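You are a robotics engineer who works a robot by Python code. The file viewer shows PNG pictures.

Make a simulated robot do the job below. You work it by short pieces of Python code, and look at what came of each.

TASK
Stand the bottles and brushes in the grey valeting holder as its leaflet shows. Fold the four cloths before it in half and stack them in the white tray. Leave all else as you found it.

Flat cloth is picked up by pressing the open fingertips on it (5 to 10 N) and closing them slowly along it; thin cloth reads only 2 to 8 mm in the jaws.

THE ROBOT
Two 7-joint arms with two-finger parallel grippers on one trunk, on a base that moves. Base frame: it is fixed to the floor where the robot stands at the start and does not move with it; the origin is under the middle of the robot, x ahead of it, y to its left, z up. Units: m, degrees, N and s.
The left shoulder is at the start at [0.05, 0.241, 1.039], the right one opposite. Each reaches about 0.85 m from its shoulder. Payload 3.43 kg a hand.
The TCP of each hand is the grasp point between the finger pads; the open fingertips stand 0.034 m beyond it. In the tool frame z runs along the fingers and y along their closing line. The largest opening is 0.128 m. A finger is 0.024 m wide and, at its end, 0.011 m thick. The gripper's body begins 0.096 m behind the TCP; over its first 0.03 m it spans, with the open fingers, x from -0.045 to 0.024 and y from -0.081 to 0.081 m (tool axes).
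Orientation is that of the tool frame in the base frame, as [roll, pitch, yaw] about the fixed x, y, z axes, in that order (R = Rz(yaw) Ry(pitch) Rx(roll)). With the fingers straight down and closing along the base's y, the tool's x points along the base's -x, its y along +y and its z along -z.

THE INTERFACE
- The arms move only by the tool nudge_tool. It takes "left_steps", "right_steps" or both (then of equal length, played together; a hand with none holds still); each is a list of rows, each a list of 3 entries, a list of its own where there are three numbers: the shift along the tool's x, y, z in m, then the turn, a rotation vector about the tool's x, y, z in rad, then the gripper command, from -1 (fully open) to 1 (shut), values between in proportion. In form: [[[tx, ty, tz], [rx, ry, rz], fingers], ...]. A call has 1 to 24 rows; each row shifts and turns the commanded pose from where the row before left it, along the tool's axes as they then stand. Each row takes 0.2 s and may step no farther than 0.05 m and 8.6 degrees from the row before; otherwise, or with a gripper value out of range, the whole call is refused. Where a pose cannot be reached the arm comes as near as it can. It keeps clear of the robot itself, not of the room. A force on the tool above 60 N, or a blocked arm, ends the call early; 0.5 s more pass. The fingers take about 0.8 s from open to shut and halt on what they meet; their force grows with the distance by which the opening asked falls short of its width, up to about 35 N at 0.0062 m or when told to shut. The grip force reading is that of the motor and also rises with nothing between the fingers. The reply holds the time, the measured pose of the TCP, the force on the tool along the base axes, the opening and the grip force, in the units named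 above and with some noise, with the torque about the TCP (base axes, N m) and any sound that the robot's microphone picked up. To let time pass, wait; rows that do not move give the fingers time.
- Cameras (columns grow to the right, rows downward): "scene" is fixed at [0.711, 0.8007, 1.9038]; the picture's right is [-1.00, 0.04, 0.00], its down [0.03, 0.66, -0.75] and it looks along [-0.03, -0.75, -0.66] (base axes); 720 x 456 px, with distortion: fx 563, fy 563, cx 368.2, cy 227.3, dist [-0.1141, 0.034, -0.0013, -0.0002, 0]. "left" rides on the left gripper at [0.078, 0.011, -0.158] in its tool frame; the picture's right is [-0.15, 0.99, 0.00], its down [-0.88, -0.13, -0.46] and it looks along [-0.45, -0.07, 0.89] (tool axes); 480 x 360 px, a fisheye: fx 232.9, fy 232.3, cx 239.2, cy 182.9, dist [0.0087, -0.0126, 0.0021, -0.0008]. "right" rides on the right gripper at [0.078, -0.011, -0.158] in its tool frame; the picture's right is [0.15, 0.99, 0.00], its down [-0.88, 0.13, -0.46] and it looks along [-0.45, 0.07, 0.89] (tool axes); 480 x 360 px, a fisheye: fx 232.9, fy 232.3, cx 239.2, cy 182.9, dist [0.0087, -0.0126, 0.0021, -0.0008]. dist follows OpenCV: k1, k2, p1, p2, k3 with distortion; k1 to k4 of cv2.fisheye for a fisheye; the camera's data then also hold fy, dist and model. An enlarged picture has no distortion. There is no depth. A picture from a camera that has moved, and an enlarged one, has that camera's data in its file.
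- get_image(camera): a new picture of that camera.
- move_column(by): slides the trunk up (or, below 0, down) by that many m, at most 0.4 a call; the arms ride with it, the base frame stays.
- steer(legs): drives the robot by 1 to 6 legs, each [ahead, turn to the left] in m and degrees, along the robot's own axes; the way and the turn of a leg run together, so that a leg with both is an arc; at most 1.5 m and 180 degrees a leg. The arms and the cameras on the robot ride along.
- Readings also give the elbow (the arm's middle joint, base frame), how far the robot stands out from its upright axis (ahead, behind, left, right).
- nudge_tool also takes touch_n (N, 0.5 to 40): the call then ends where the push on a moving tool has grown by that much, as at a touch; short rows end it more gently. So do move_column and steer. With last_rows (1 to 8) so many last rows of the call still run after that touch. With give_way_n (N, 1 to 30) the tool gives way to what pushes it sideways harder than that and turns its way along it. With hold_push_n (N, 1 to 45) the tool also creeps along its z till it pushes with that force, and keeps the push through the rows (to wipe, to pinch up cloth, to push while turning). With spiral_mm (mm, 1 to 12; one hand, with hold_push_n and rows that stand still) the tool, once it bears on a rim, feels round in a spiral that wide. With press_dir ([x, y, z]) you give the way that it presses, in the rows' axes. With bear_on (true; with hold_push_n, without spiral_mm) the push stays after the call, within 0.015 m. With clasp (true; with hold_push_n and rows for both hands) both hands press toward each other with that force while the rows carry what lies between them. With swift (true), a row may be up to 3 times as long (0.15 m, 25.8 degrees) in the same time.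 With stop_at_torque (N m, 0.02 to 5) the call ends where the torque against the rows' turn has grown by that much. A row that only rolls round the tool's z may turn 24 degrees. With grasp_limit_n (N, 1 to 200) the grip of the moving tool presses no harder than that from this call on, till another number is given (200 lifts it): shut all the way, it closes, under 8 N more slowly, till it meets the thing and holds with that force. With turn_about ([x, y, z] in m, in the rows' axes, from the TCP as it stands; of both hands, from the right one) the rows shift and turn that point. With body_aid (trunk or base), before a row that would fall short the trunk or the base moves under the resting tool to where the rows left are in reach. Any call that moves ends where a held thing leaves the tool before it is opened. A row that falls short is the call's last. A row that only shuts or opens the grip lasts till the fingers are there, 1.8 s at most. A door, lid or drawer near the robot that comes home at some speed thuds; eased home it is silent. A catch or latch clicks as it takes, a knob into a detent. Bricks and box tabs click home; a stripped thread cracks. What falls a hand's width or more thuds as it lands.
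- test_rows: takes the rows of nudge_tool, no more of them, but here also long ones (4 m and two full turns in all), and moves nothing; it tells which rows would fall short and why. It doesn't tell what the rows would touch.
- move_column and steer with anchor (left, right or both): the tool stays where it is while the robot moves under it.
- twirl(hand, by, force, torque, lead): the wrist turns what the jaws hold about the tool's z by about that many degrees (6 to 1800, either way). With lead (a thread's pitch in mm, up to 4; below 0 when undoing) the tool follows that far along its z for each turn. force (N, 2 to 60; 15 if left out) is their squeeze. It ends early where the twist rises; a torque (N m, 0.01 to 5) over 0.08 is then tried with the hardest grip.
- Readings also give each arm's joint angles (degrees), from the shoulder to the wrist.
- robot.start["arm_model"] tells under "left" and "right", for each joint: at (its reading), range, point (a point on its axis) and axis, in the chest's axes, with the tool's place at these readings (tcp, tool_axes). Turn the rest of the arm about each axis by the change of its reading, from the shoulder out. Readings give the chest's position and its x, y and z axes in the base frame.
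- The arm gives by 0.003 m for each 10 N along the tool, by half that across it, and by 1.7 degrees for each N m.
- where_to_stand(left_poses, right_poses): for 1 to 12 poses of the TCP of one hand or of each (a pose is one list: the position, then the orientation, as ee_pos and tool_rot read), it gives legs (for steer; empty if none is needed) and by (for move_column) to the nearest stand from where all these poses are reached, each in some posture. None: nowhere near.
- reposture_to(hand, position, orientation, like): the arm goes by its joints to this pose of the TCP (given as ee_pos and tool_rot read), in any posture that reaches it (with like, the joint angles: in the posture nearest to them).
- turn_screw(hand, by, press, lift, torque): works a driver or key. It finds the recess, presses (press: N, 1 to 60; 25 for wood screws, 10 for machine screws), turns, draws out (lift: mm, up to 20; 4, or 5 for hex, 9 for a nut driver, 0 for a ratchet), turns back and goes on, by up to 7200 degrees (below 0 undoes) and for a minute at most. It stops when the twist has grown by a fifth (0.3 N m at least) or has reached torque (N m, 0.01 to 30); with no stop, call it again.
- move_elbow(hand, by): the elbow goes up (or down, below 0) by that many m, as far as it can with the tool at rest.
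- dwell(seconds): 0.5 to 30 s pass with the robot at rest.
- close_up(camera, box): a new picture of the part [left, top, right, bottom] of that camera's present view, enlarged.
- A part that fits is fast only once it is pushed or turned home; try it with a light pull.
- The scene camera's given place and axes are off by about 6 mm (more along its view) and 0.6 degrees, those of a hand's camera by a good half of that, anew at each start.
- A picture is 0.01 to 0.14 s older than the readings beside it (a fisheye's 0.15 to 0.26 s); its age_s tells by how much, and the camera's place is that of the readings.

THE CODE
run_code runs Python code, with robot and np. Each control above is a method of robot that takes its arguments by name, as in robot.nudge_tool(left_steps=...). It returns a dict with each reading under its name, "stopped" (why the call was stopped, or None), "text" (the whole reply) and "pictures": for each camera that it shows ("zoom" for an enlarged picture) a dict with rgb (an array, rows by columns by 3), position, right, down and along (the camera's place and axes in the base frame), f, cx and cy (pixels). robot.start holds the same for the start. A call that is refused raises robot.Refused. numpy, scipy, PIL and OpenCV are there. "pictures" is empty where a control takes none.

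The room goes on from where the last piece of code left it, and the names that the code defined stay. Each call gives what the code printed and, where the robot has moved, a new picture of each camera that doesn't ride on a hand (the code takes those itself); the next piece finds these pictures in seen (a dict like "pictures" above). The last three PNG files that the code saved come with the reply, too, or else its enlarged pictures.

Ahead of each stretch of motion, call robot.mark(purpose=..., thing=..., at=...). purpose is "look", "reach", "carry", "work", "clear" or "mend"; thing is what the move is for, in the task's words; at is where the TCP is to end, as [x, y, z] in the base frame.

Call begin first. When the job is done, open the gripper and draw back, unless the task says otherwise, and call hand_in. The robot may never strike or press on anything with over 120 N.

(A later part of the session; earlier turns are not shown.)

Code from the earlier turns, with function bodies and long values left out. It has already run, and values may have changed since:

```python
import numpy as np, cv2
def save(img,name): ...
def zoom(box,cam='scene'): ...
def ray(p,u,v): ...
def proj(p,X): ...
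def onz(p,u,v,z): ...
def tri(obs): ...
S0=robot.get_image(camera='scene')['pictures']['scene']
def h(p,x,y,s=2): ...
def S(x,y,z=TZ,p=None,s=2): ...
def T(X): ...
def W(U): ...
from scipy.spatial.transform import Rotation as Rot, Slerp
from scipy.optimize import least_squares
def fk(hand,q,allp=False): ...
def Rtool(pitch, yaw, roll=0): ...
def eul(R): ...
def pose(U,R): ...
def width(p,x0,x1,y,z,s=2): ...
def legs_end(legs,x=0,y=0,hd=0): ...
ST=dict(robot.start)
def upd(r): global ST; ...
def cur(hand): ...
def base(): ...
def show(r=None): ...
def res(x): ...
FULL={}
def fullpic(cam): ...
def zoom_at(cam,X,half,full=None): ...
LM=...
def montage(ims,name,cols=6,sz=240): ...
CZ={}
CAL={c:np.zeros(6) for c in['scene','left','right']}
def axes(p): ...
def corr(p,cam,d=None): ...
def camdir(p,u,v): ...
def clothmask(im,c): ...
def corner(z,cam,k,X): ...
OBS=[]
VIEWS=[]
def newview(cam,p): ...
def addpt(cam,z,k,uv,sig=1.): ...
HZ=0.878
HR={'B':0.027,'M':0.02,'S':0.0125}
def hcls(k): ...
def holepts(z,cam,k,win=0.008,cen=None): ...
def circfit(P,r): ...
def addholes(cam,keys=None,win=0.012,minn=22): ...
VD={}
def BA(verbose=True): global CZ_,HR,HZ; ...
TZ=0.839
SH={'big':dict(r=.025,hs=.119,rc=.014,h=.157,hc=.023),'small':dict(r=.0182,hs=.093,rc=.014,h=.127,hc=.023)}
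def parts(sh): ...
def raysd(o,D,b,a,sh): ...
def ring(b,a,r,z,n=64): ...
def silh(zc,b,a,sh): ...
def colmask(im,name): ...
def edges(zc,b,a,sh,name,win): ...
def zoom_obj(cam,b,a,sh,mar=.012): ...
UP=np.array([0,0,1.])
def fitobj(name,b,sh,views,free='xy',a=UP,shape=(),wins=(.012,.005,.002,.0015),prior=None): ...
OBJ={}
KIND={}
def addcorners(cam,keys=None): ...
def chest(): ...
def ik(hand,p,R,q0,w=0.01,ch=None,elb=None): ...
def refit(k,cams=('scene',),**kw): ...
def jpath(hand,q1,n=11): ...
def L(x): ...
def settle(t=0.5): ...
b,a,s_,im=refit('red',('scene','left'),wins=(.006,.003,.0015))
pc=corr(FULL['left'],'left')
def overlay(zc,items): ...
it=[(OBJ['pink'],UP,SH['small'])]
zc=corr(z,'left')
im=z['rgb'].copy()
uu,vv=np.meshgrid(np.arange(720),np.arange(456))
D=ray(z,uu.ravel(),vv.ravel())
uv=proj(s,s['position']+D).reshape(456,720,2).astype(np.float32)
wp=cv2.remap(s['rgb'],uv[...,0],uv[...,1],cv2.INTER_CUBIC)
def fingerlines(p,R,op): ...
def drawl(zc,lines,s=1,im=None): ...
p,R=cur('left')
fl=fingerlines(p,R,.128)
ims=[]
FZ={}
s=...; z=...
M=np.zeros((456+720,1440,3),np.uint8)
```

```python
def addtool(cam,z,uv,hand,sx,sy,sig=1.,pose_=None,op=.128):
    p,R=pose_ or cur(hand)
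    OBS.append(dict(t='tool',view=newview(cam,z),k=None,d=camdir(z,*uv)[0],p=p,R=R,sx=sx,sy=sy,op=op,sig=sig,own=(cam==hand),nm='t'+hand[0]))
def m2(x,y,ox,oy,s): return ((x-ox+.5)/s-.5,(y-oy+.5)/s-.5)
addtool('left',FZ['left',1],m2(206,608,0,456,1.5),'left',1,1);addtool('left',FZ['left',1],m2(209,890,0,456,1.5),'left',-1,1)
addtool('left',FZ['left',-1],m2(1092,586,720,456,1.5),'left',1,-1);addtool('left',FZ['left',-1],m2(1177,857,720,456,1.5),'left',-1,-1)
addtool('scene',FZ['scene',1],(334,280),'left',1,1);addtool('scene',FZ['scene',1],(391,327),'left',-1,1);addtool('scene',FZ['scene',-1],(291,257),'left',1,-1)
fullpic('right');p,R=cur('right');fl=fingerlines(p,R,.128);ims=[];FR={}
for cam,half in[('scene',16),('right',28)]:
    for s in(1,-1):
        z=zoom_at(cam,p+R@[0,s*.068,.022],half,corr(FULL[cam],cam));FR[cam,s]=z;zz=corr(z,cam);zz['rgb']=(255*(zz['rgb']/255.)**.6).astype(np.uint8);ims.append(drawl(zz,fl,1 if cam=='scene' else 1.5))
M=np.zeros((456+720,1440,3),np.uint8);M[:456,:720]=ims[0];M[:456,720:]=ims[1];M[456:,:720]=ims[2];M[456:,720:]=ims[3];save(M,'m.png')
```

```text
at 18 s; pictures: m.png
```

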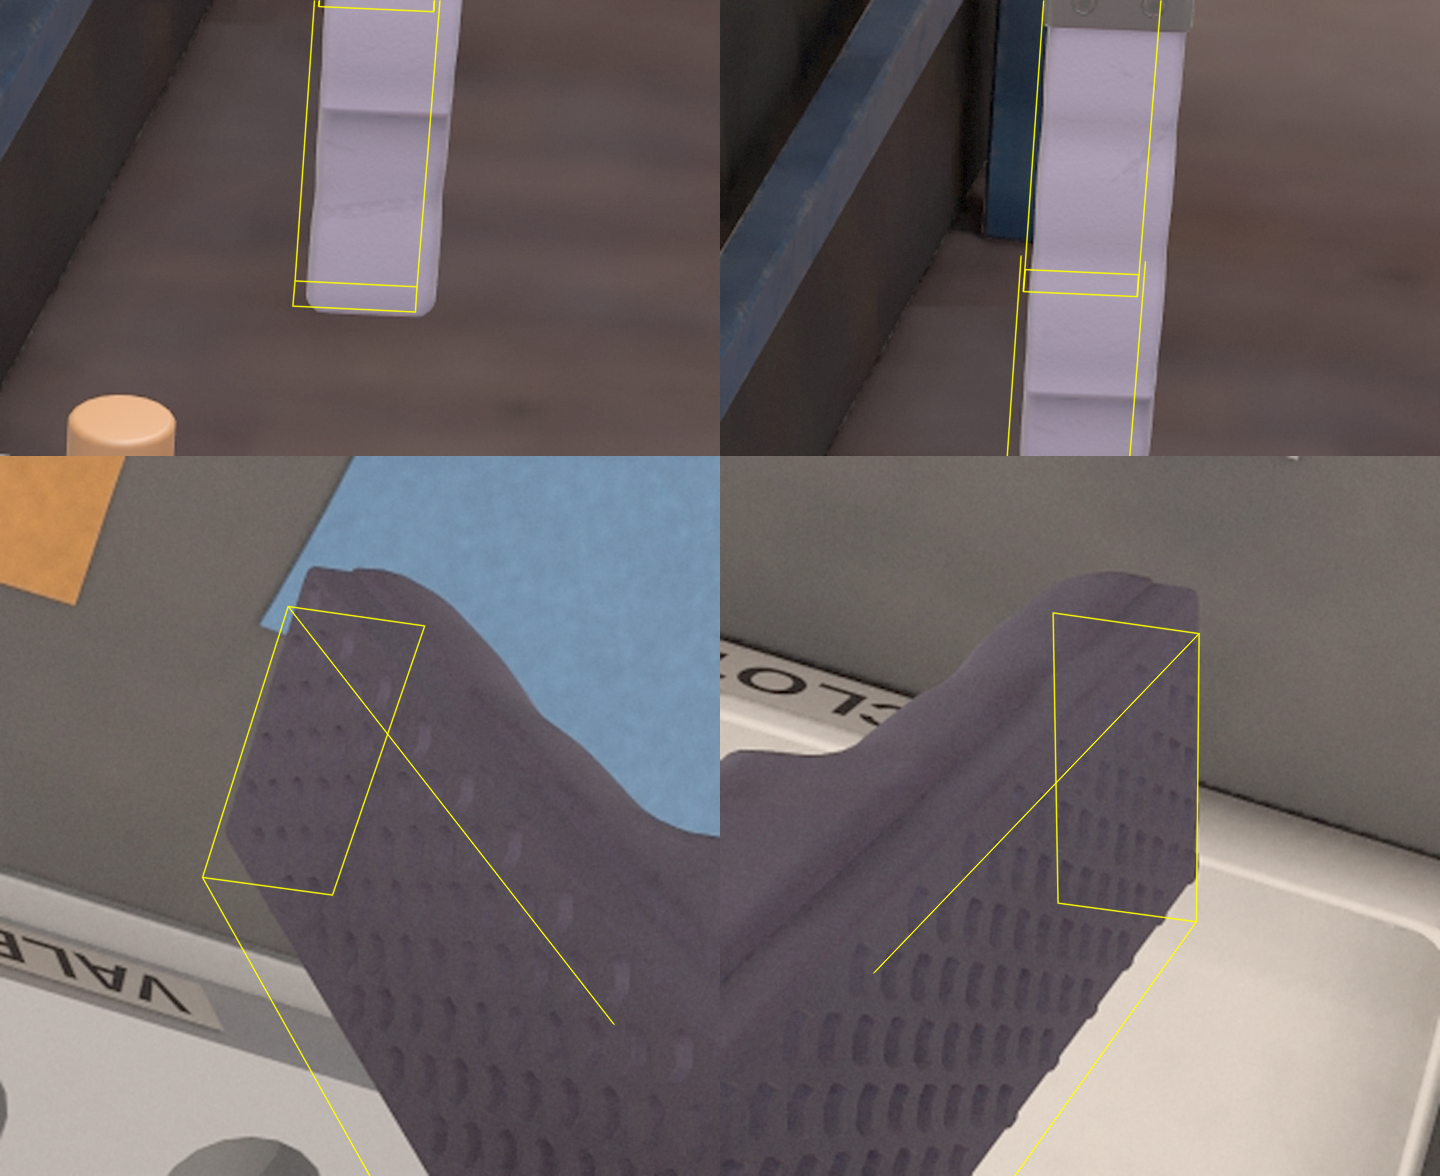

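```python
addtool('right',FR['right',1],m2(308,566,0,456,1.5),'right',1,1);addtool('right',FR['right',1],m2(225,832,0,456,1.5),'right',-1,1)
addtool('right',FR['right',-1],m2(1199,589,720,456,1.5),'right',1,-1);addtool('right',FR['right',-1],m2(1198,876,720,456,1.5),'right',-1,-1)
def addsil(cam,k,key=None,z=None,wins=(.012,.005,.002,.0015),sig=1.):
    sh=SH[KIND[k]];key=key or 'o_'+k
    z=z or zoom_obj(cam,OBJ[k],UP,sh,.02);zc=corr(z,cam)
    b,a,s,im,n,e=fitobj(k,OBJ[k],sh,[zc],free='xyz',wins=wins,prior=lambda b,a:(b-OBJ[k])*.03)
    uv=edges(zc,b,a,sh,k,.0012)
    if len(uv)<15: print('few',cam,k);return im[0]
    D=ray(zc,uv[:,0],uv[:,1]);e=raysd(zc['position'],D,b,a,sh);uv=uv[abs(e)<.0006]
    if len(uv)>40: uv=uv[np.linspace(0,len(uv)-1,40).astype(int)]
    LM.setdefault(key,OBJ[k].copy());OBS.append(dict(t='sil',view=newview(cam,z),k=key,d=camdir(z,uv[:,0],uv[:,1]),sig=sig,kind=KIND[k]));return im[0]
FS=np.zeros(3);VS={}
def BA(verbose=True):
    global HZ,HR,TZ,FS
    keys=sorted({o['k'] for o in OBS if o['k']});cams=['scene','left','right']
    nv=len(VIEWS);ki={k:i for i,k in enumerate(keys)};NG=11
    x0=np.concatenate([CAL[c] for c in cams]+[VD.get(i,np.zeros(6)) for i in range(nv)]+[LM[k] for k in keys]+[[HZ,LM['bnl'][2],HR['B'],HR['M'],HR['S'],TZ,SH['big']['h'],SH['small']['h']],FS])
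    j0=18+6*nv
    def ores(o,x):
        c,p,A=VIEWS[o['view']];d=x[6*cams.index(c):][:6]
        if not o.get('own'): d=d+x[18+6*o['view']:][:6]
        p=p+A@d[:3];A=A@Rot.from_rotvec(d[3:]).as_matrix();d=o['d']@A.T;G=x[-NG:]
        if o['t']=='tool':
            X=o['p']+o['R']@[o['sx']*(.012+G[8]),o['sy']*(o['op']/2+G[9]),.034+G[10]];e=np.cross(d,X-p);return e/((.0003 if o['own'] else .0009)*o['sig']),np.linalg.norm(e)
        X=x[j0+3*ki[o['k']]:][:3]
        if o['t']=='pt':
            e=np.cross(d,X-p);rr=e/(.0009*o['sig']);return rr/np.sqrt(np.sqrt(1+rr@rr/4)),np.linalg.norm(e)
        if o['t']=='circ':
            P=p+d*((X[2]-p[2])/d[:,2:3]);e=np.linalg.norm(P[:,:2]-X[:2],axis=1)-dict(zip('BMS',G[2:5]))[hcls(o['k'])]
        else:
            sh=dict(SH[o['kind']]);sh['h']=G[6 if o['kind']=='big' else 7];e=raysd(p,d,X,UP,sh)
        return e/(.0008*o['sig']),np.sqrt(np.mean(e**2))
    def deps(o):
        c=cams.index(VIEWS[o['view']][0]);I=list(range(6*c,6*c+6))+list(range(18+6*o['view'],24+6*o['view']));n=len(x0)-NG
        if o['k']: I+=list(range(j0+3*ki[o['k']],j0+3*ki[o['k']]+3))
        return I+{'tool':[n+8,n+9,n+10],'pt':[],'circ':[n+2,n+3,n+4],'sil':[n+6,n+7]}[o['t']]
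    def pri(x):
        R=[];G=x[-NG:]
        for i,c in enumerate(cams): R.append(x[6*i:6*i+6]/np.array([.006]*3+[.0105]*3)*(1 if c=='scene' else 1.7))
        for i,(c,p,A) in enumerate(VIEWS): R.append(x[18+6*i:24+6*i]/(np.array([.0006]*3+[.0015]*3)*VS.get(i,1) if c!='scene' else 1e-5))
        for k,i in ki.items():
            X=x[j0+3*i:][:3]
            if k[0] in'BF' and len(k)==2: R.append([(X[2]-G[0])/.0001])
            elif k[:2]=='o_': R.append([(X[2]-G[5])/.0001])
            elif len(k)==3: R.append([(X[2]-G[1])/.0007])
            R.append((X-LM[k])/.1)
        R.append(G[8:]/.0007);R.append((G[:8]-x0[-NG:][:8])/.02);return np.concatenate(R)
    x=x0.copy();p0=pri(x);Jp=np.stack([(pri(x+e*1e-6)-p0)/1e-6 for e in np.eye(len(x))],1)
    for it in range(6):
        Js=[Jp];Rs=[pri(x)]
        for o in OBS:
            r0=ores(o,x)[0];J=np.zeros((len(r0),len(x)))
            for i in deps(o):
                y=x.copy();y[i]+=2e-5;J[:,i]=(ores(o,y)[0]-r0)/2e-5
            Js.append(J);Rs.append(r0)
        J=np.concatenate(Js);rr=np.concatenate(Rs);C=np.linalg.inv(J.T@J);dx=-C@J.T@rr;x=x+dx
        if abs(dx).max()<5e-5: break
    sd=np.sqrt(np.diag(C))
    for i,c in enumerate(cams):
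        CAL[c]=x[6*i:6*i+6];print(c,(CAL[c][:3]*1e3).round(1),np.degrees(CAL[c][3:]).round(2),'sd',(sd[6*i:6*i+3]*1e3).round(1),np.degrees(sd[6*i+3:6*i+6]).round(2))
    for i in range(nv): VD[i]=x[18+6*i:24+6*i]
    for k,i in ki.items():
        j=j0+3*i;LM[k]=x[j:j+3].copy()
        if verbose and(k in('B0','B4','F0','F4') or k[:2]=='o_'): print(k,T(LM[k]),(sd[j:j+3]*1e3).round(1))
    G=x[-NG:];HZ=G[0];HR=dict(zip('BMS',G[2:5]));TZ=G[5];SH['big']['h']=G[6];SH['small']['h']=G[7];FS=G[8:];print('G',G,'cost',rr@rr/2)
    if verbose:
        for i in range(nv): print(i,VIEWS[i][0],(VD[i][:3]*1e3).round(1),np.degrees(VD[i][3:]).round(2),' '.join('%s:%.1f'%(o['k'] or o['nm'],ores(o,x)[1]*1e3) for o in OBS if o['view']==i and ores(o,x)[1]>.0004))
ims=[addsil('scene','red'),addsil('left','red'),addsil('scene','pink'),addsil('left','pink'),addsil('left','pink',z=CZ['left','pfl']),addsil('right','pink',z=CZ['right','pfl'])]
for k in['yellow','green','purple','blue','teal','brown']: ims.append(addsil('scene',k,wins=(.003,.0015)))
ims.append(addsil('right','brown'))
montage(ims,'m.png',cols=5,sz=300)
BA()
```

```text
scene [-0.3  1.8 -8.5] [ 0.4  -0.04  0.46] sd [1.2 1.2 1.6] [0.04 0.05 0.05]
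left [ 3.8  1.2 -0.9] [ 0.18  0.07 -0.08] sd [0.3 0.5 0.9] [0.09 0.06 0.06]
right [-1.5  4.4  1.2] [-0.01 -0.17  0.03] sd [0.3 0.5 1. ] [0.09 0.07 0.07]
B0 [ 0.9474 -0.1349  0.8805] [0.5 0.4 0.9]
B4 [ 0.9481 -0.4627  0.8805] [0.6 0.6 0.9]
F0 [ 0.8675 -0.1351  0.8805] [0.5 0.4 0.9]
F4 [ 0.8682 -0.4629  0.8805] [0.6 0.5 0.9]
o_blue [ 1.0995 -0.7222  0.8419] [0.9 1.5 0.9]
o_brown [ 0.7841 -0.8174  0.8419] [0.8 1.3 0.9]
o_green [ 1.0835 -0.3372  0.8419] [0.7 1.1 0.9]
o_pink [0.7037 0.3241 0.8419] [0.5 0.5 0.9]
o_purple [ 1.1651 -0.5617  0.8419] [0.8 1.4 0.9]
o_red [0.6774 0.4201 0.842 ] [0.6 0.6 0.9]
o_teal [ 1.197  -0.6821  0.8419] [0.9 1.6 0.9]
o_yellow [ 1.0817 -0.1868  0.8419] [0.7 1.  0.9]
G [ 0.8805  0.8424  0.0273  0.0204  0.0125  0.8419  0.1587  0.1229 -0.0002  0.0006 -0.0008] cost 75.8136359121375
0 scene [-0.  0. -0.] [ 0. -0.  0.] bnr:1.9 tl:0.9 tl:0.6 tl:1.1 o_brown:0.6
1 left [-0.2  1.1  0.9] [-0.03 -0.02 -0.05] pnl:1.0 bnr:0.6 bfr:0.5 onl:0.5 gfl:0.4
2 right [0.4 0.  0.6] [-0.   -0.01  0.02] pnl:0.9 pfl:1.3 bnr:0.5 onl:0.5 ofr:0.4
3 left [-0.2  0.3 -0. ] [-0.05 -0.02 -0.04] pnl:3.1 pnr:2.2 bnl:1.2 bnr:0.8 bfl:0.8 onl:1.3 ofl:0.9 ofr:0.9 gfl:0.4
4 right [ 0.1  0.1 -0.1] [-0.01  0.01 -0.02] pnr:5.0 bnl:2.1 bnr:1.6 onl:1.1 onr:1.3 ofr:0.6 gnl:2.9 gfl:1.7
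5 left [-1.   0.4 -1. ] [-0.01 -0.1   0.01] pnl:1.0 pfl:0.7 bnl:0.4
6 right [ 0.5 -0.3 -0.5] [ 0.02  0.03 -0.02] pnr:0.6 pfl:0.6 bnr:1.0 ofr:0.5 gnl:0.4 gnr:0.5 gfl:0.5
7 left [0.1 0.5 0.1] [-0.07  0.03  0.02] 
8 right [ 0.3 -0.1  0. ] [0.01 0.06 0.04]
at 18 s; pictures: m.png
```

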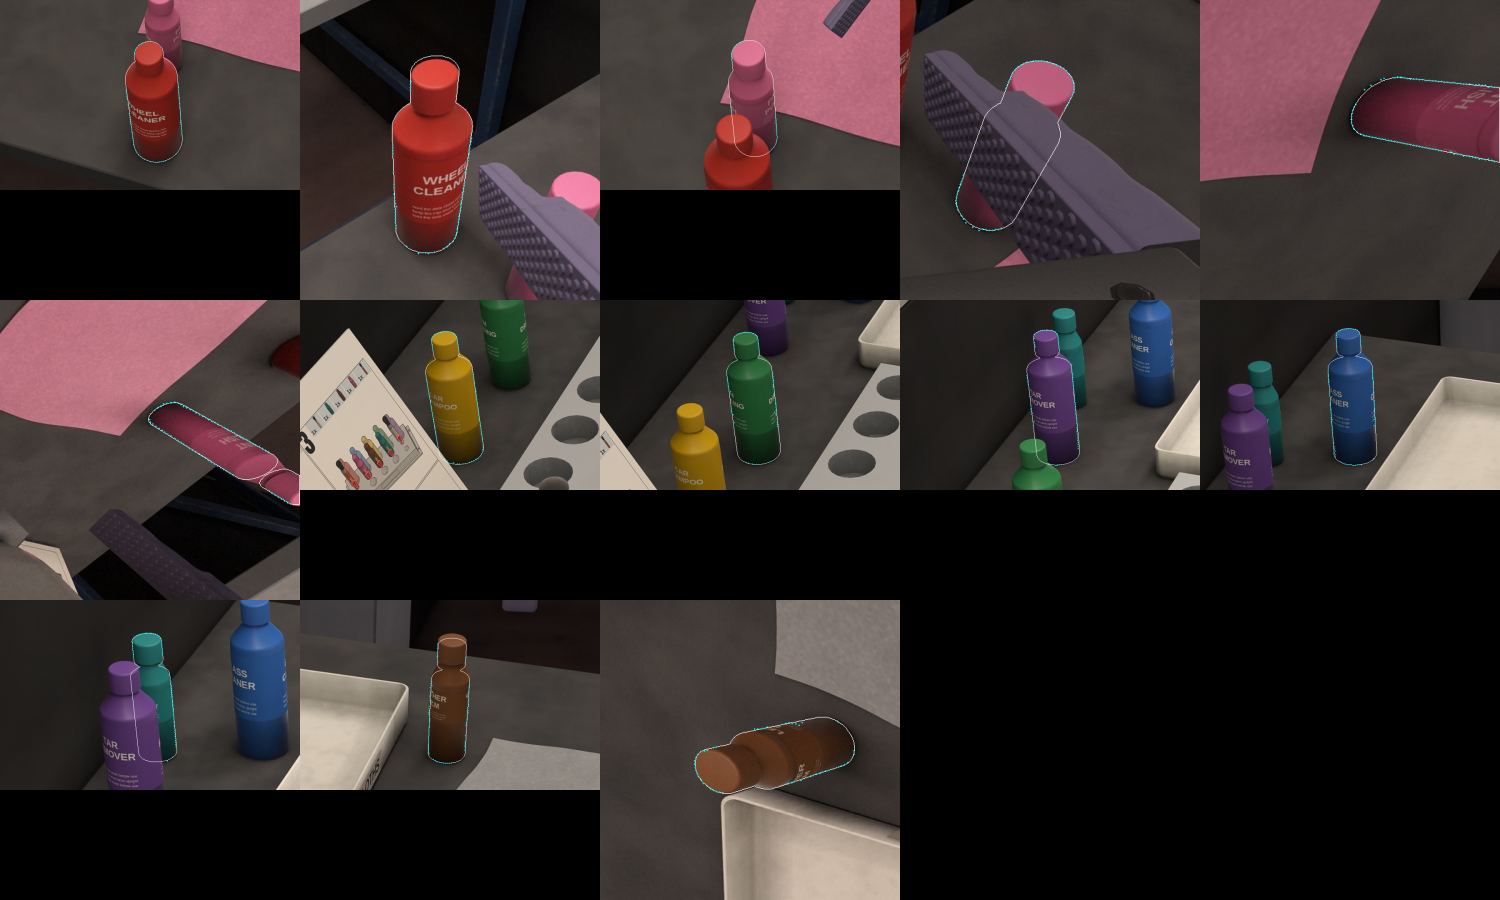

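```python
from scipy.interpolate import CubicSpline
for k in OBJ: OBJ[k]=LM['o_'+k].copy()
GRIP={'left':-1.,'right':-1.}
def g_of(op): return float(np.clip(1-2*op/.128,-1,1))
def smoothpath(P,rad=.04,n=400):
    P=np.array(P,float);pts=[P[0]];kn=[0]
    for i in range(1,len(P)-1):
        a,b,c=P[i-1:i+2];r=rad[i-1] if np.ndim(rad) else rad
        la,lc=np.linalg.norm(a-b),np.linalg.norm(c-b);ra,rc=min(r,la*(.95 if i==1 else .5)),min(r,lc*(.95 if i==len(P)-2 else .5))
        A=b+(a-b)/la*ra;C=b+(c-b)/lc*rc
        for t in np.linspace(0,1,21): pts.append((1-t)**2*A+2*t*(1-t)*b+t*t*C)
        kn.append(len(pts)-11)
    pts.append(P[-1]);kn.append(len(pts)-1);pts=np.array(pts)
    s=np.r_[0,np.cumsum(np.linalg.norm(np.diff(pts,axis=0),axis=1)+1e-9)];ss=np.linspace(0,s[-1],n)
    return np.stack([np.interp(ss,s,pts[:,k]) for k in range(3)],1),ss/s[-1],s[kn]/s[-1]
def plan(hand,wps,step=.04,dang=7.,rad=.04,n=None,start=None,ease=(2.5,2.5)):
    # wps: list of (pos, R or None, grip or None)
    p0,R0=start or cur(hand);P,s,kn=smoothpath([p0]+[w[0] for w in wps],rad)
    Rk=[(0,R0)]+[(kn[i+1],w[1]) for i,w in enumerate(wps) if w[1] is not None]
    if Rk[-1][0]<1-1e-9: Rk.append((1,Rk[-1][1]))
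    Gk=[(0,GRIP[hand])]+[(kn[i+1],w[2]) for i,w in enumerate(wps) if w[2] is not None]
    sl=Slerp([a for a,_ in Rk],Rot.from_matrix([b for _,b in Rk]));RR=sl(np.clip(s,0,Rk[-1][0]))
    da=np.degrees((RR[:-1].inv()*RR[1:]).magnitude());dp=np.linalg.norm(np.diff(P,axis=0),axis=1)
    c=np.r_[0,np.cumsum(np.maximum(dp/step,da/dang)+1e-9)]
    def prof(m):
        i=np.arange(m);return np.minimum(1,np.minimum((i+1)/ease[0],(m-i)/ease[1]))
    if n is None:
        n=1
        while prof(n).sum()<c[-1]: n+=1
    w=np.cumsum(prof(n));si=np.interp(w/w[-1]*c[-1],c,s);si[-1]=1
    return [(np.array([np.interp(a,s,P[:,k]) for k in range(3)]),sl(min(a,Rk[-1][0])).as_matrix(),float(np.interp(a,[x for x,_ in Gk],[y for _,y in Gk]))) for a in si]
def torows(hand,poses,start=None):
    p,R=start or cur(hand);rows=[]
    for q,Q,g in poses:
        rows.append([L(R.T@(q-p)),L(Rot.from_matrix(R.T@Q).as_rotvec()),float(g)]);p,R=q,Q
    return rows
TGT={}
def run(P,test=True,**kw):
    # P: dict hand -> poses
    rows={hd:torows(hd,ps) for hd,ps in P.items()};n=max(len(v) for v in rows.values())
    for hd in rows: rows[hd]+=[[[0,0,0],[0,0,0],rows[hd][-1][2]]]*(n-len(rows[hd]))
    for i in range(0,n,24):
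        a={hd+'_steps':v[i:i+24] for hd,v in rows.items()}
        if test:
            t=robot.test_rows(**a)
            if 'short' in t['text'] or test=='show': print('TEST',t['text'])
            if 'short' in t['text'] and test is True: raise Exception('would fall short')
        r=upd(robot.nudge_tool(**a,**kw))
        extra={k:v for k,v in r.items() if k not in robot.start and k!='pictures'}
        if extra: print(extra)
        if r['stopped']: print('STOPPED',r['stopped']);break
    for hd,ps in P.items():
        GRIP[hd]=ps[-1][2];TGT[hd]=ps[-1];p,R=cur(hd)
        print(hd,'at',T(p),'err mm',(T(p-ps[-1][0])*1e3).round(1),'deg %.2f'%np.degrees(Rot.from_matrix(R.T@ps[-1][1]).magnitude()),'F',T(ST[hd+'_contact_force']).round(1),'open',ST[hd+'_opening'],ST[hd+'_gripper_force'],'q',np.round(ST[hd+'_joint angles']),'elb',T(ST[hd+'_elbow']).round(2),'chest z',ST['chest position'][2])
    return r
Rr=Rtool(30,57);pr=OBJ['red']+UP*(SH['big']['h']-.008)
ps=plan('left',[(pr-Rr[:,2]*.06,Rr,g_of(.065)),(pr,None,None)],step=.03)
print(len(ps),robot.test_rows(left_steps=torows('left',ps))['text'])
```

```text
8 every row is in reach
at 18 s; pictures: scene
```

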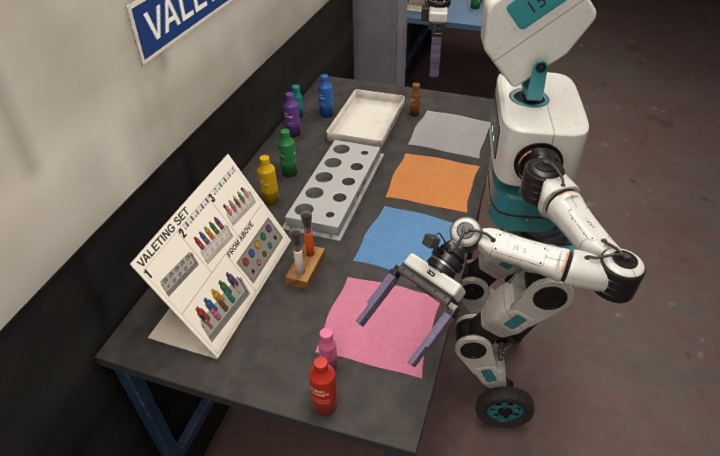

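```python
robot.mark(purpose='reach',thing='red bottle',at=L(pr))
run({'left':ps});settle()
def inhand(k,hand,cams=None,free='xyzt',b=None,a=UP,wins=(.005,.002,.0012),save_=True):
    cams=cams or('scene',hand);sh=SH[KIND[k]];b=OBJ[k] if b is None else b
    for c in cams: fullpic(c)
    vs=[corr(zoom_obj(c,b,a,sh),c) for c in cams]
    b1,a1,s,im,n,e=fitobj(k,b,sh,vs,free=free,a=a,wins=wins)
    p,R=cur(hand);zg=(p-b1)@a1
    print(k,'base',T(b1),'tilt deg',np.degrees(T(a1)[:2]).round(2),'n',n,'e %.2f'%e,'grip height %.4f'%zg,'axis in tool mm',(R.T@(b1+a1*zg-p)*1e3).round(1))
    if save_:
        H=max(i.shape[0] for i in im);M=np.concatenate([np.pad(i,((0,H-i.shape[0]),(0,0),(0,0))) for i in im],1);save(cv2.resize(M,None,fx=1.2,fy=1.2),'m.png')
    return b1,a1
b,a=inhand('red','left',free='xy')
```

```text
{"left joints allow a turn about the tool's z of": [60.0, -270.0]}
left at [0.6778 0.4197 0.9925] err mm [ 0.4 -0.3 -0.1] deg 0.23 F [ 0.7 -1.2  1.6] open 0.0646 0.1 q [  83.   93.  -88.   99.   32.  -55. -105.] elb [0.27 0.21 1.14] chest z 1.1387
red base [0.6776 0.4199 0.842 ] tilt deg [0. 0.] n [98, 33] e 0.13 grip height 0.1505 axis in tool mm [ 0.1 -0.1  0.1]
at 20 s; pictures: scene, m.png
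```

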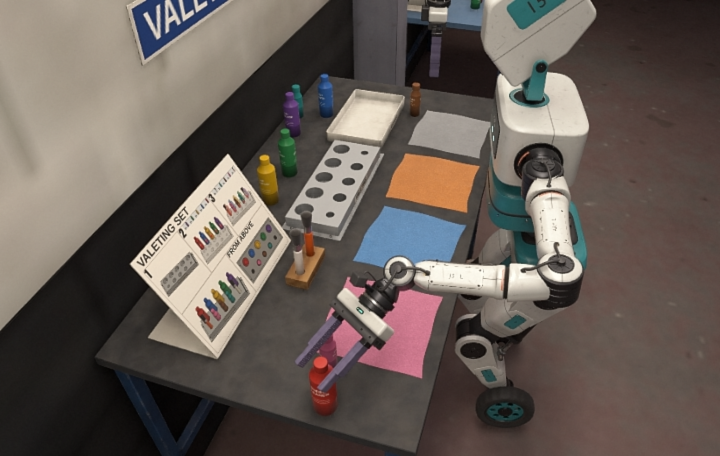

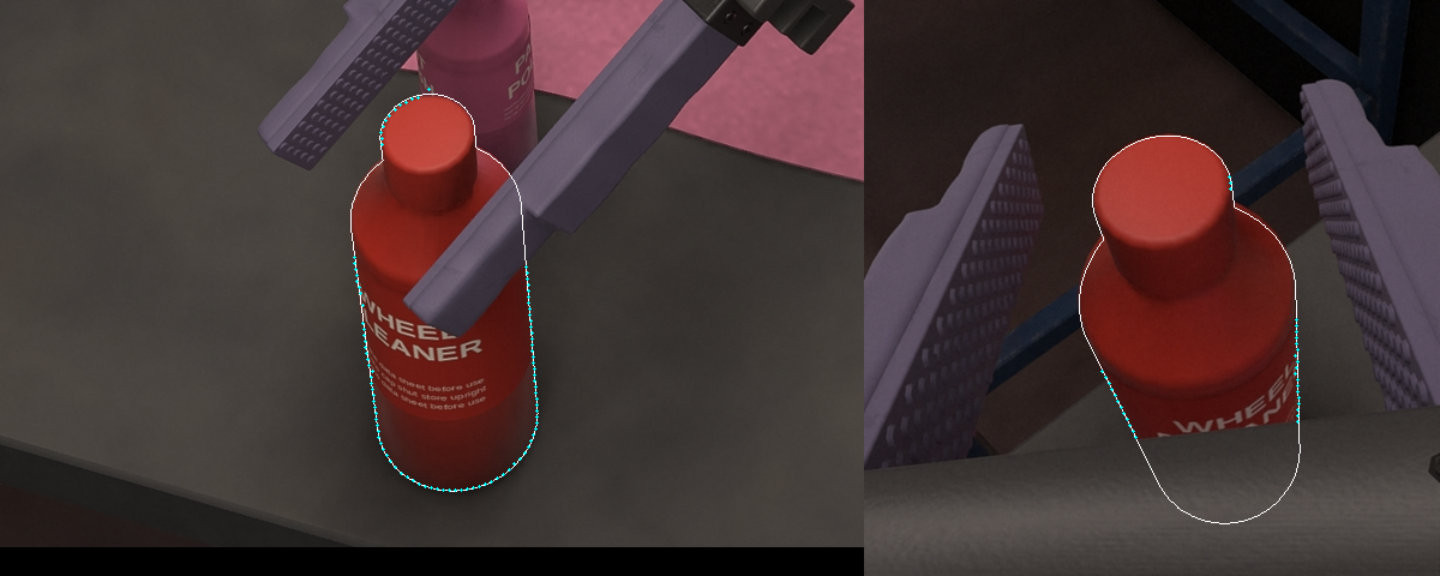

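```python
def grip(hand,g,n=1,**kw):
    r=upd(robot.nudge_tool(**{hand+'_steps':[[[0,0,0],[0,0,0],g]]*n},**kw));GRIP[hand]=g
    print('grip',ST[hand+'_opening'],ST[hand+'_gripper_force'],'F',T(ST[hand+'_contact_force']).round(1),r['stopped']);return r
robot.mark(purpose='reach',thing='red bottle',at=L(pr))
grip('left',1.)
p,R=cur('left');GH=p[2]-TZ
hov=LM['B0']+UP*(GH+.012)
robot.mark(purpose='carry',thing='red bottle',at=L(LM['B0']+UP*(GH-.035)))
R1=Rtool(30,3)
ps=plan('left',[(p+UP*.165,R,None),(W([.76,.03,p[2]+.16]),None,None),(hov+UP*.06,R1,None),(hov,None,None)],rad=[.04,.12,.05],step=.045)
print(len(ps));run({'left':ps});settle()
p,R=cur('left');b,a=inhand('red','left',b=p-UP*GH)
print('bottom - hole',T(b-LM['B0'])*1e3)
```

```text
grip 0.0272 35.2 F [ 0.8 -1.5  1.5] None
21
{"left joints allow a turn about the tool's z of": [110.0, -270.0]}
left at [ 0.9445 -0.1366  1.0432] err mm [-2.9 -1.7  0. ] deg 0.23 F [ 0.2  0.3 -2.7] open 0.0272 34.8 q [  89.   32.  -84.  100.   36.  -68. -111.] elb [0.56 0.09 1.13] chest z 1.1365
red base [ 0.9418 -0.1365  0.8914] tilt deg [ 1.3  -0.08] n [91, 46] e 0.14 grip height 0.1518 axis in tool mm [0.2 0.4 0.4]
bottom - hole [-5.6089 -1.538  10.8812]
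at 26 s; pictures: scene, m.png
```

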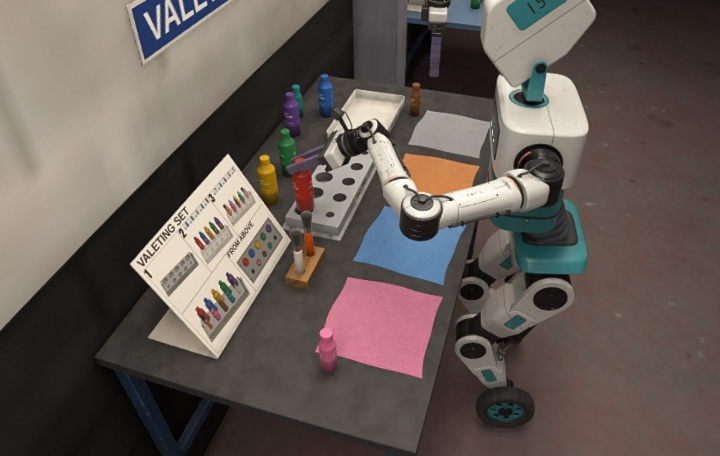

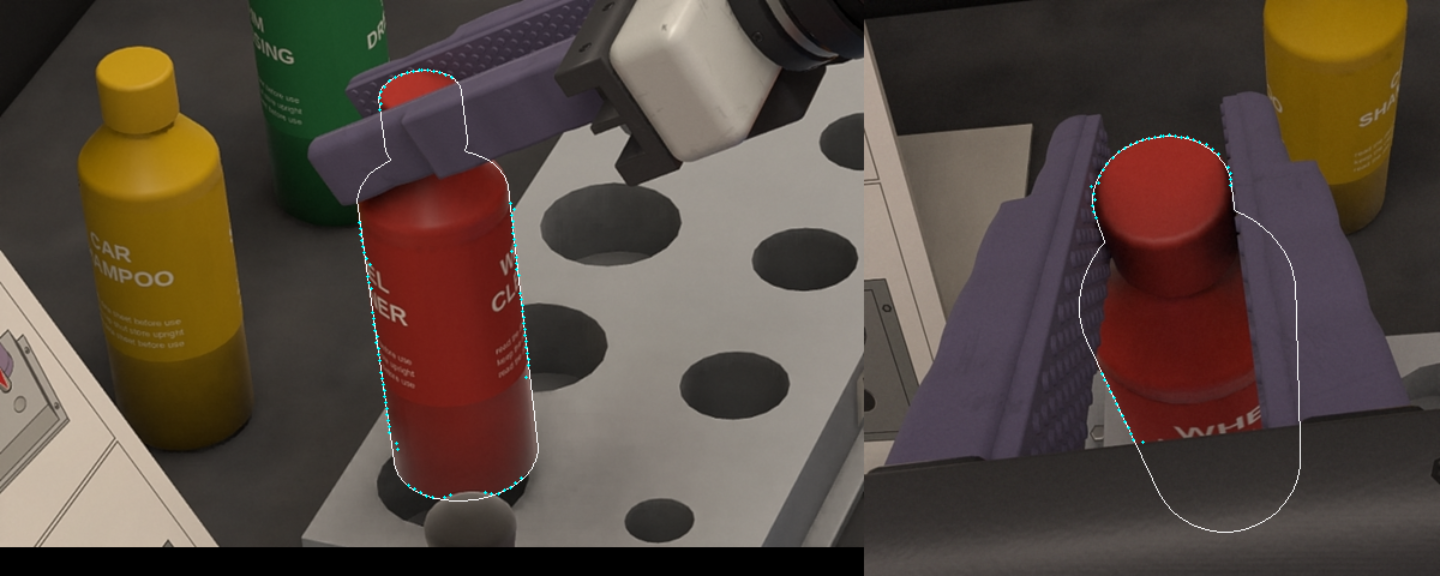

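```python
show();print(T(cur('left')[1].T).round(4),T(R1.T).round(4))
def chkhole(cam,keys):
    fc=corr(FULL[cam],cam);ims=[]
    for k in keys:
        X=LM[k];dist=np.linalg.norm(X-fc['position']);z=zoom_at(cam,X,max(12,fc['f']*(HR[hcls(k)]+0.018)/dist),fc)
        if z is None: continue
        uv=holepts(z,cam,k,.003);zc=corr(z,cam);im=drawl(zc,[ring(X,UP,HR[hcls(k)],0,60)]);ims.append(im)
        if len(uv)>8:
            P=onz(zc,uv[:,0],uv[:,1],X[2])[:,:2];s=least_squares(lambda c:np.linalg.norm(P-c,axis=1)-HR[hcls(k)],X[:2],loss='cauchy',f_scale=.0004);print(cam,k,len(uv),(T([*(s.x-X[:2]),0])*1e3).round(1))
    return ims
ims=chkhole('left',['B1','B2','B3'])+chkhole('scene',['B0','B2','F0'])
montage(ims,'h.png',cols=3,sz=400)
save(cv2.resize(FULL['left']['rgb'],None,fx=2.5,fy=2.5,interpolation=cv2.INTER_CUBIC),'l.png')
```

```text
stopped None clock 26.4 base [ 0.3172 -0.3461  1.1365] 10.427105249304365
left [ 0.9447 -0.1363  1.0432] pitch 30.3 yaw 3.1 F [0.6, -0.1, -3.0] M [0.04, -0.07, -0.02] open 0.0272 35.2 q [88.9, 32.0, -84.0, 100.2, 35.8, -68.2, -110.8] elb [0.5645 0.0947 1.133 ]
right [ 0.6624 -0.4862  1.2382] pitch 89.9 yaw 100.4 F [0.3, 0.1, -0.5] M [-0.05, 0.01, 0.05] open 0.128 0.0 q [160.2, 39.5, -114.8, 97.9, -35.8, 107.2, -125.0] elb [ 0.5337 -0.7374  1.37  ]
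[[ 0.5039  0.0254  0.8634]
 [ 0.0534 -0.9986 -0.0018]
 [ 0.8621  0.047  -0.5045]] [[ 0.4993  0.0262  0.866 ]
 [ 0.0523 -0.9986  0.    ]
 [ 0.8648  0.0453 -0.5   ]]
left B1 12 [ 1.1 -1.7  0. ]
left B2 15 [ 1.3 -1.6  0. ]
left B3 30 [ 1.5 -1.7  0. ]
scene B2 46 [-0. -0.  0.]
scene F0 48 [ 0. -0.  0.]
at 26 s; pictures: h.png, l.png
```

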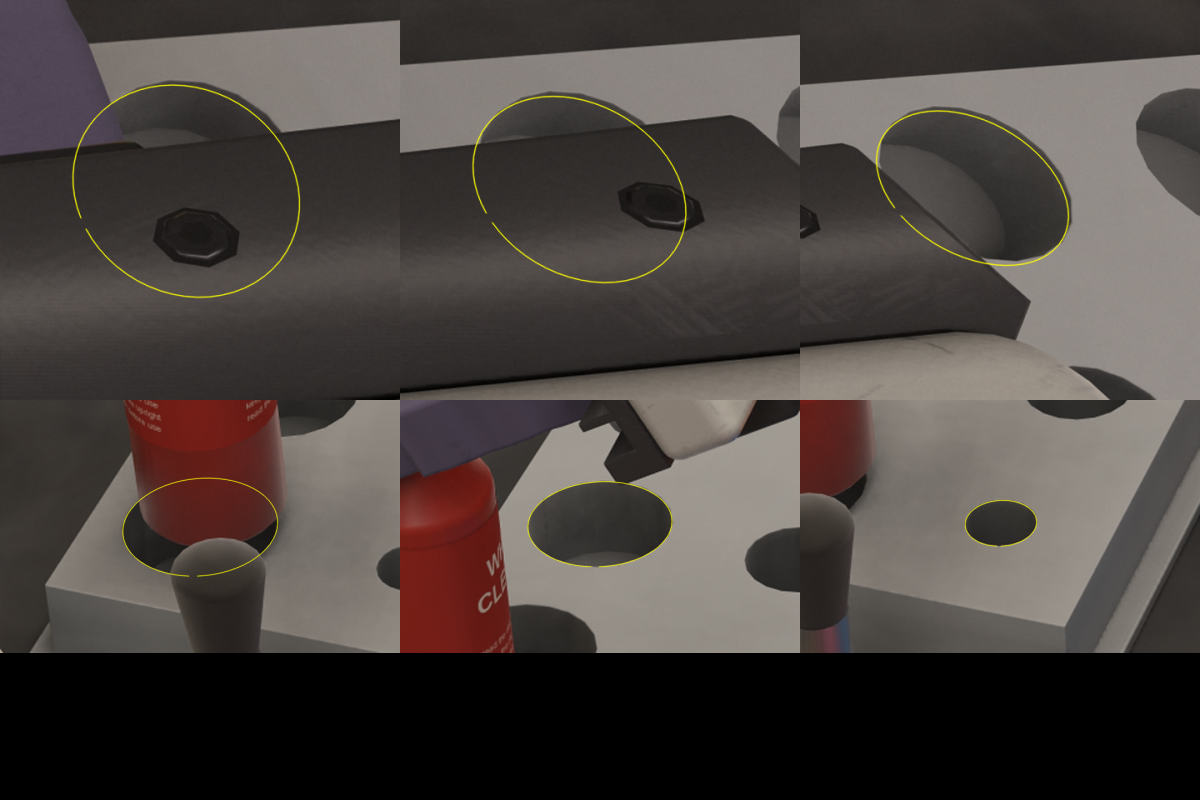

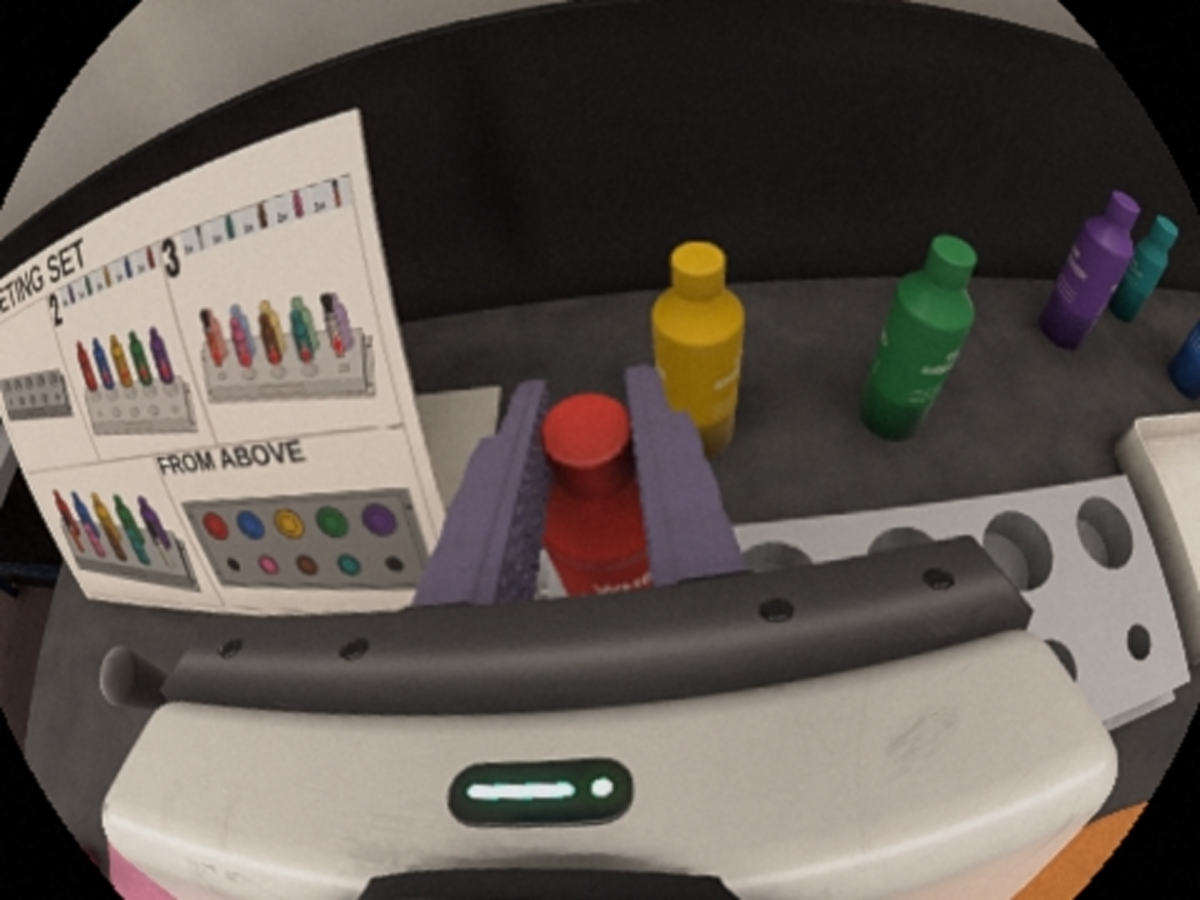

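```python
ims=addholes('left',['B1','B2','B3','B4','F4'],win=.004,minn=12)
for k in['yellow','green','purple','teal']: ims.append(addsil('left',k,wins=(.005,.002,.0015)))
montage(ims,'h.png',cols=5,sz=280)
BA()
for k in OBJ:
    if k!='red': OBJ[k]=LM['o_'+k].copy()
b,a=inhand('red','left',b=b,a=a);print('bottom - hole',T(b-LM['B0'])*1e3)
```

```text
scene [ 0.1  1.1 -8.8] [ 0.38 -0.05  0.46] sd [1.1 1.  1.5] [0.03 0.04 0.04]
left [ 3.5  1.1 -1. ] [ 0.15  0.11 -0.04] sd [0.2 0.3 0.8] [0.06 0.05 0.05]
right [-1.4  4.5  1.1] [-0.01 -0.19  0.03] sd [0.3 0.5 0.9] [0.09 0.07 0.06]
B0 [ 0.9476 -0.1353  0.8805] [0.5 0.4 0.8]
B4 [ 0.9483 -0.463   0.8805] [0.6 0.5 0.8]
F0 [ 0.8677 -0.1354  0.8805] [0.5 0.3 0.8]
F4 [ 0.8684 -0.4632  0.8805] [0.6 0.5 0.8]
o_blue [ 1.0998 -0.7228  0.8416] [0.8 1.1 0.8]
o_brown [ 0.7843 -0.8179  0.8416] [0.8 1.1 0.8]
o_green [ 1.0838 -0.3379  0.8416] [0.6 0.6 0.8]
o_pink [0.7038 0.3238 0.8416] [0.5 0.5 0.8]
o_purple [ 1.1656 -0.5624  0.8416] [0.7 0.9 0.8]
o_red [0.6776 0.4198 0.8416] [0.5 0.5 0.8]
o_teal [ 1.1969 -0.6818  0.8416] [0.8 1.1 0.8]
o_yellow [ 1.0824 -0.188   0.8416] [0.6 0.5 0.8]
G [ 0.8805  0.8422  0.0274  0.0204  0.0125  0.8416  0.1588  0.1235 -0.0002  0.0006 -0.001 ] cost 88.77705753180152
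0 scene [ 0.  0. -0.] [ 0. -0.  0.] bnl:0.4 bnr:2.0 tl:0.8 tl:0.4 tl:1.0 o_brown:0.6
1 left [-0.4  1.   1. ] [-0.03 -0.05 -0.09] pnl:1.0 bnr:0.5 bfr:0.4 onl:0.4 gnl:0.4
2 right [0.3 0.  0.6] [ 0.   -0.01  0.01] pnl:0.7 pfl:1.1 bnr:0.5 onl:0.5 ofr:0.4
3 left [-0.2  0.3 -0.1] [-0.05 -0.04 -0.05] pnl:3.0 pnr:2.2 bnl:1.3 bnr:0.7 bfl:0.7 onl:1.5 ofl:0.9 ofr:1.0
4 right [ 0.1  0.1 -0.1] [-0.01  0.02 -0.02] pnr:4.7 bnl:1.9 bnr:1.7 onl:1.0 onr:1.2 ofr:0.4 gnl:2.8 gfl:1.5
5 left [-1.2  0.3 -0.9] [-0.   -0.12 -0.02] pnl:1.0 pfl:0.6 bnl:0.5
6 right [ 0.4 -0.3 -0.4] [ 0.03  0.03 -0.02] pnr:0.6 pfl:0.5 bnr:1.0 ofr:0.5 gnr:0.4 gfl:0.4
7 left [ 0.2  0.3 -0. ] [-0.08  0.04  0.02] 
8 right [ 0.2 -0.1 -0.1] [0.01 0.05 0.03] 
9 left [-0.8  0.3 -0. ] [-0.01 -0.02  0.11] 
red base [ 0.9418 -0.1363  0.8916] tilt deg [ 1.22 -0.12] n [85, 47] e 0.11 grip height 0.1516 axis in tool mm [0.1 0.3 0.3]
bottom - hole [-5.7781 -1.0564 11.1365]
at 26 s; pictures: h.png, m.png
```

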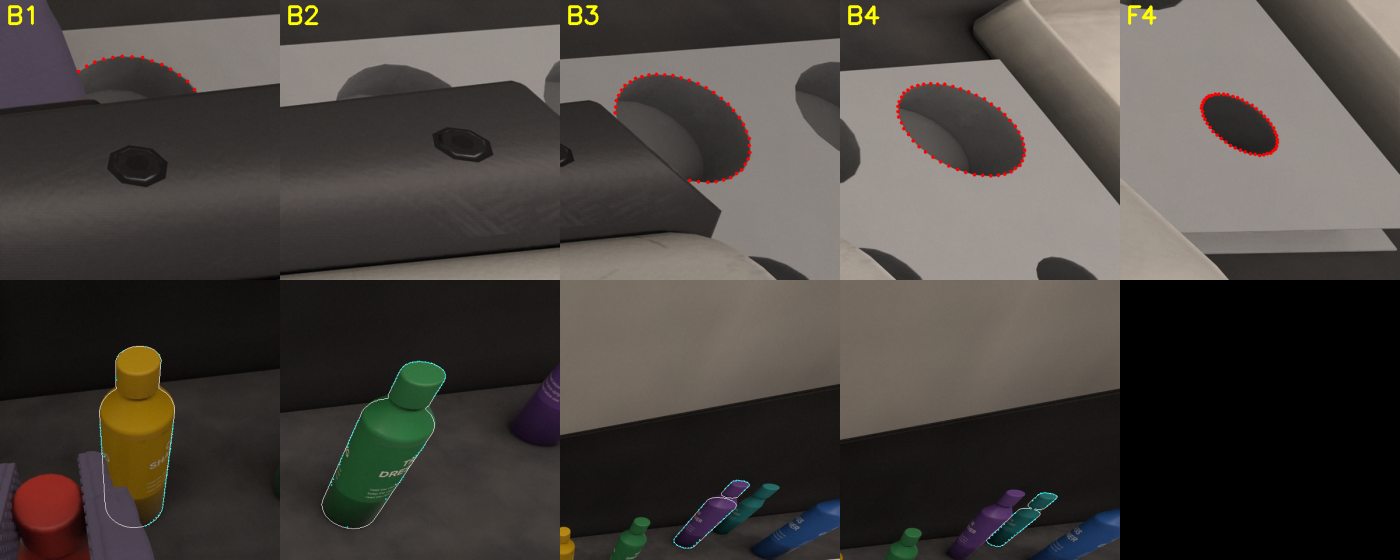

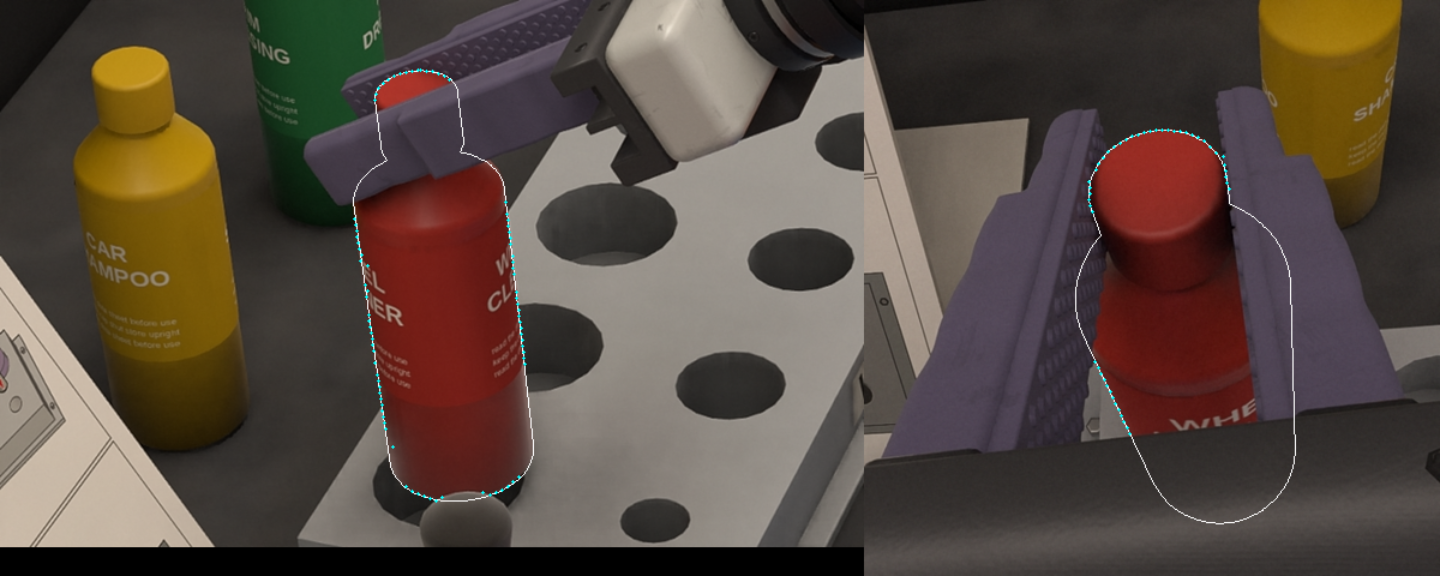

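```python
def align(hand,b,a,X):
    p,R=cur(hand);ax=np.cross(a,UP);Q=Rot.from_rotvec(ax/max(np.linalg.norm(ax),1e-9)*np.arcsin(np.linalg.norm(ax))).as_matrix()
    return X+Q@(p-b),Q@R
def insert(hand,b,a,hole,off=(0,0,0),depth=.04,tn=6):
    X=LM[hole]+W(off);p1,R1=align(hand,b,a,X+UP*.005);g=GRIP[hand];p0,R0=cur(hand)
    mid=Slerp([0,1],Rot.from_matrix([R0,R1]))(.6).as_matrix();pm=p0+(p1-p0)*[.7,.7,.35]
    ps=[(pm,mid,g),(p1,R1,g)]+[(p1-UP*d,R1,g) for d in np.linspace(0,depth+.005,10)[1:]]
    r=run({hand:ps},touch_n=tn);p,R=cur(hand)
    print('bottom under rim mm %.1f'%((p1[2]-.005-p[2])*1e3));return r
robot.mark(purpose='carry',thing='red bottle',at=L(LM['B0']+UP*(GH-.035)))
r=insert('left',b,a,'B0',off=(0,-.0004,0));print(r['text'][-300:])
settle();p,R=cur('left');print(T(ST['left_contact_force']))
fullpic('scene');z=zoom_obj('scene',p-UP*GH,UP,SH['big'],.03);save(z['rgb'],'m.png')
```

```text
{"left joints allow a turn about the tool's z of": [120.0, -260.0], 'stopped in row 11 (left hand)': "the force on the tool changed by as much as was asked; the commanded pose now lies on the row's line, as far along as the tool got"}
STOPPED stopped in row 11 (left hand): the force on the tool changed by as much as was asked; the commanded pose now lies on the row's line, as far along as the tool got
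left at [ 0.9473 -0.1356  0.9987] err mm [ 0.1 -0.2  6.6] deg 0.91 F [ 0.5  1.9 -1. ] open 0.027 34.9 q [  83.   33.  -86.  101.   27.  -64. -107.] elb [0.56 0.1  1.11] chest z 1.1364
bottom under rim mm 33.4
, 0.45, 0.5]
chest position: [0.1803, -0.4334, 1.1364]
chest axes: [[0.9864, -0.1644, -0.0001], [0.1644, 0.9864, 0.0], [0.0001, 0.0, 1.0]]
stopped in row 11 (left hand): the force on the tool changed by as much as was asked; the commanded pose now lies on the row's line, as far along as the tool got
[ 0.6862  1.6307 -1.1   ]
at 30 s; pictures: scene, m.png
```

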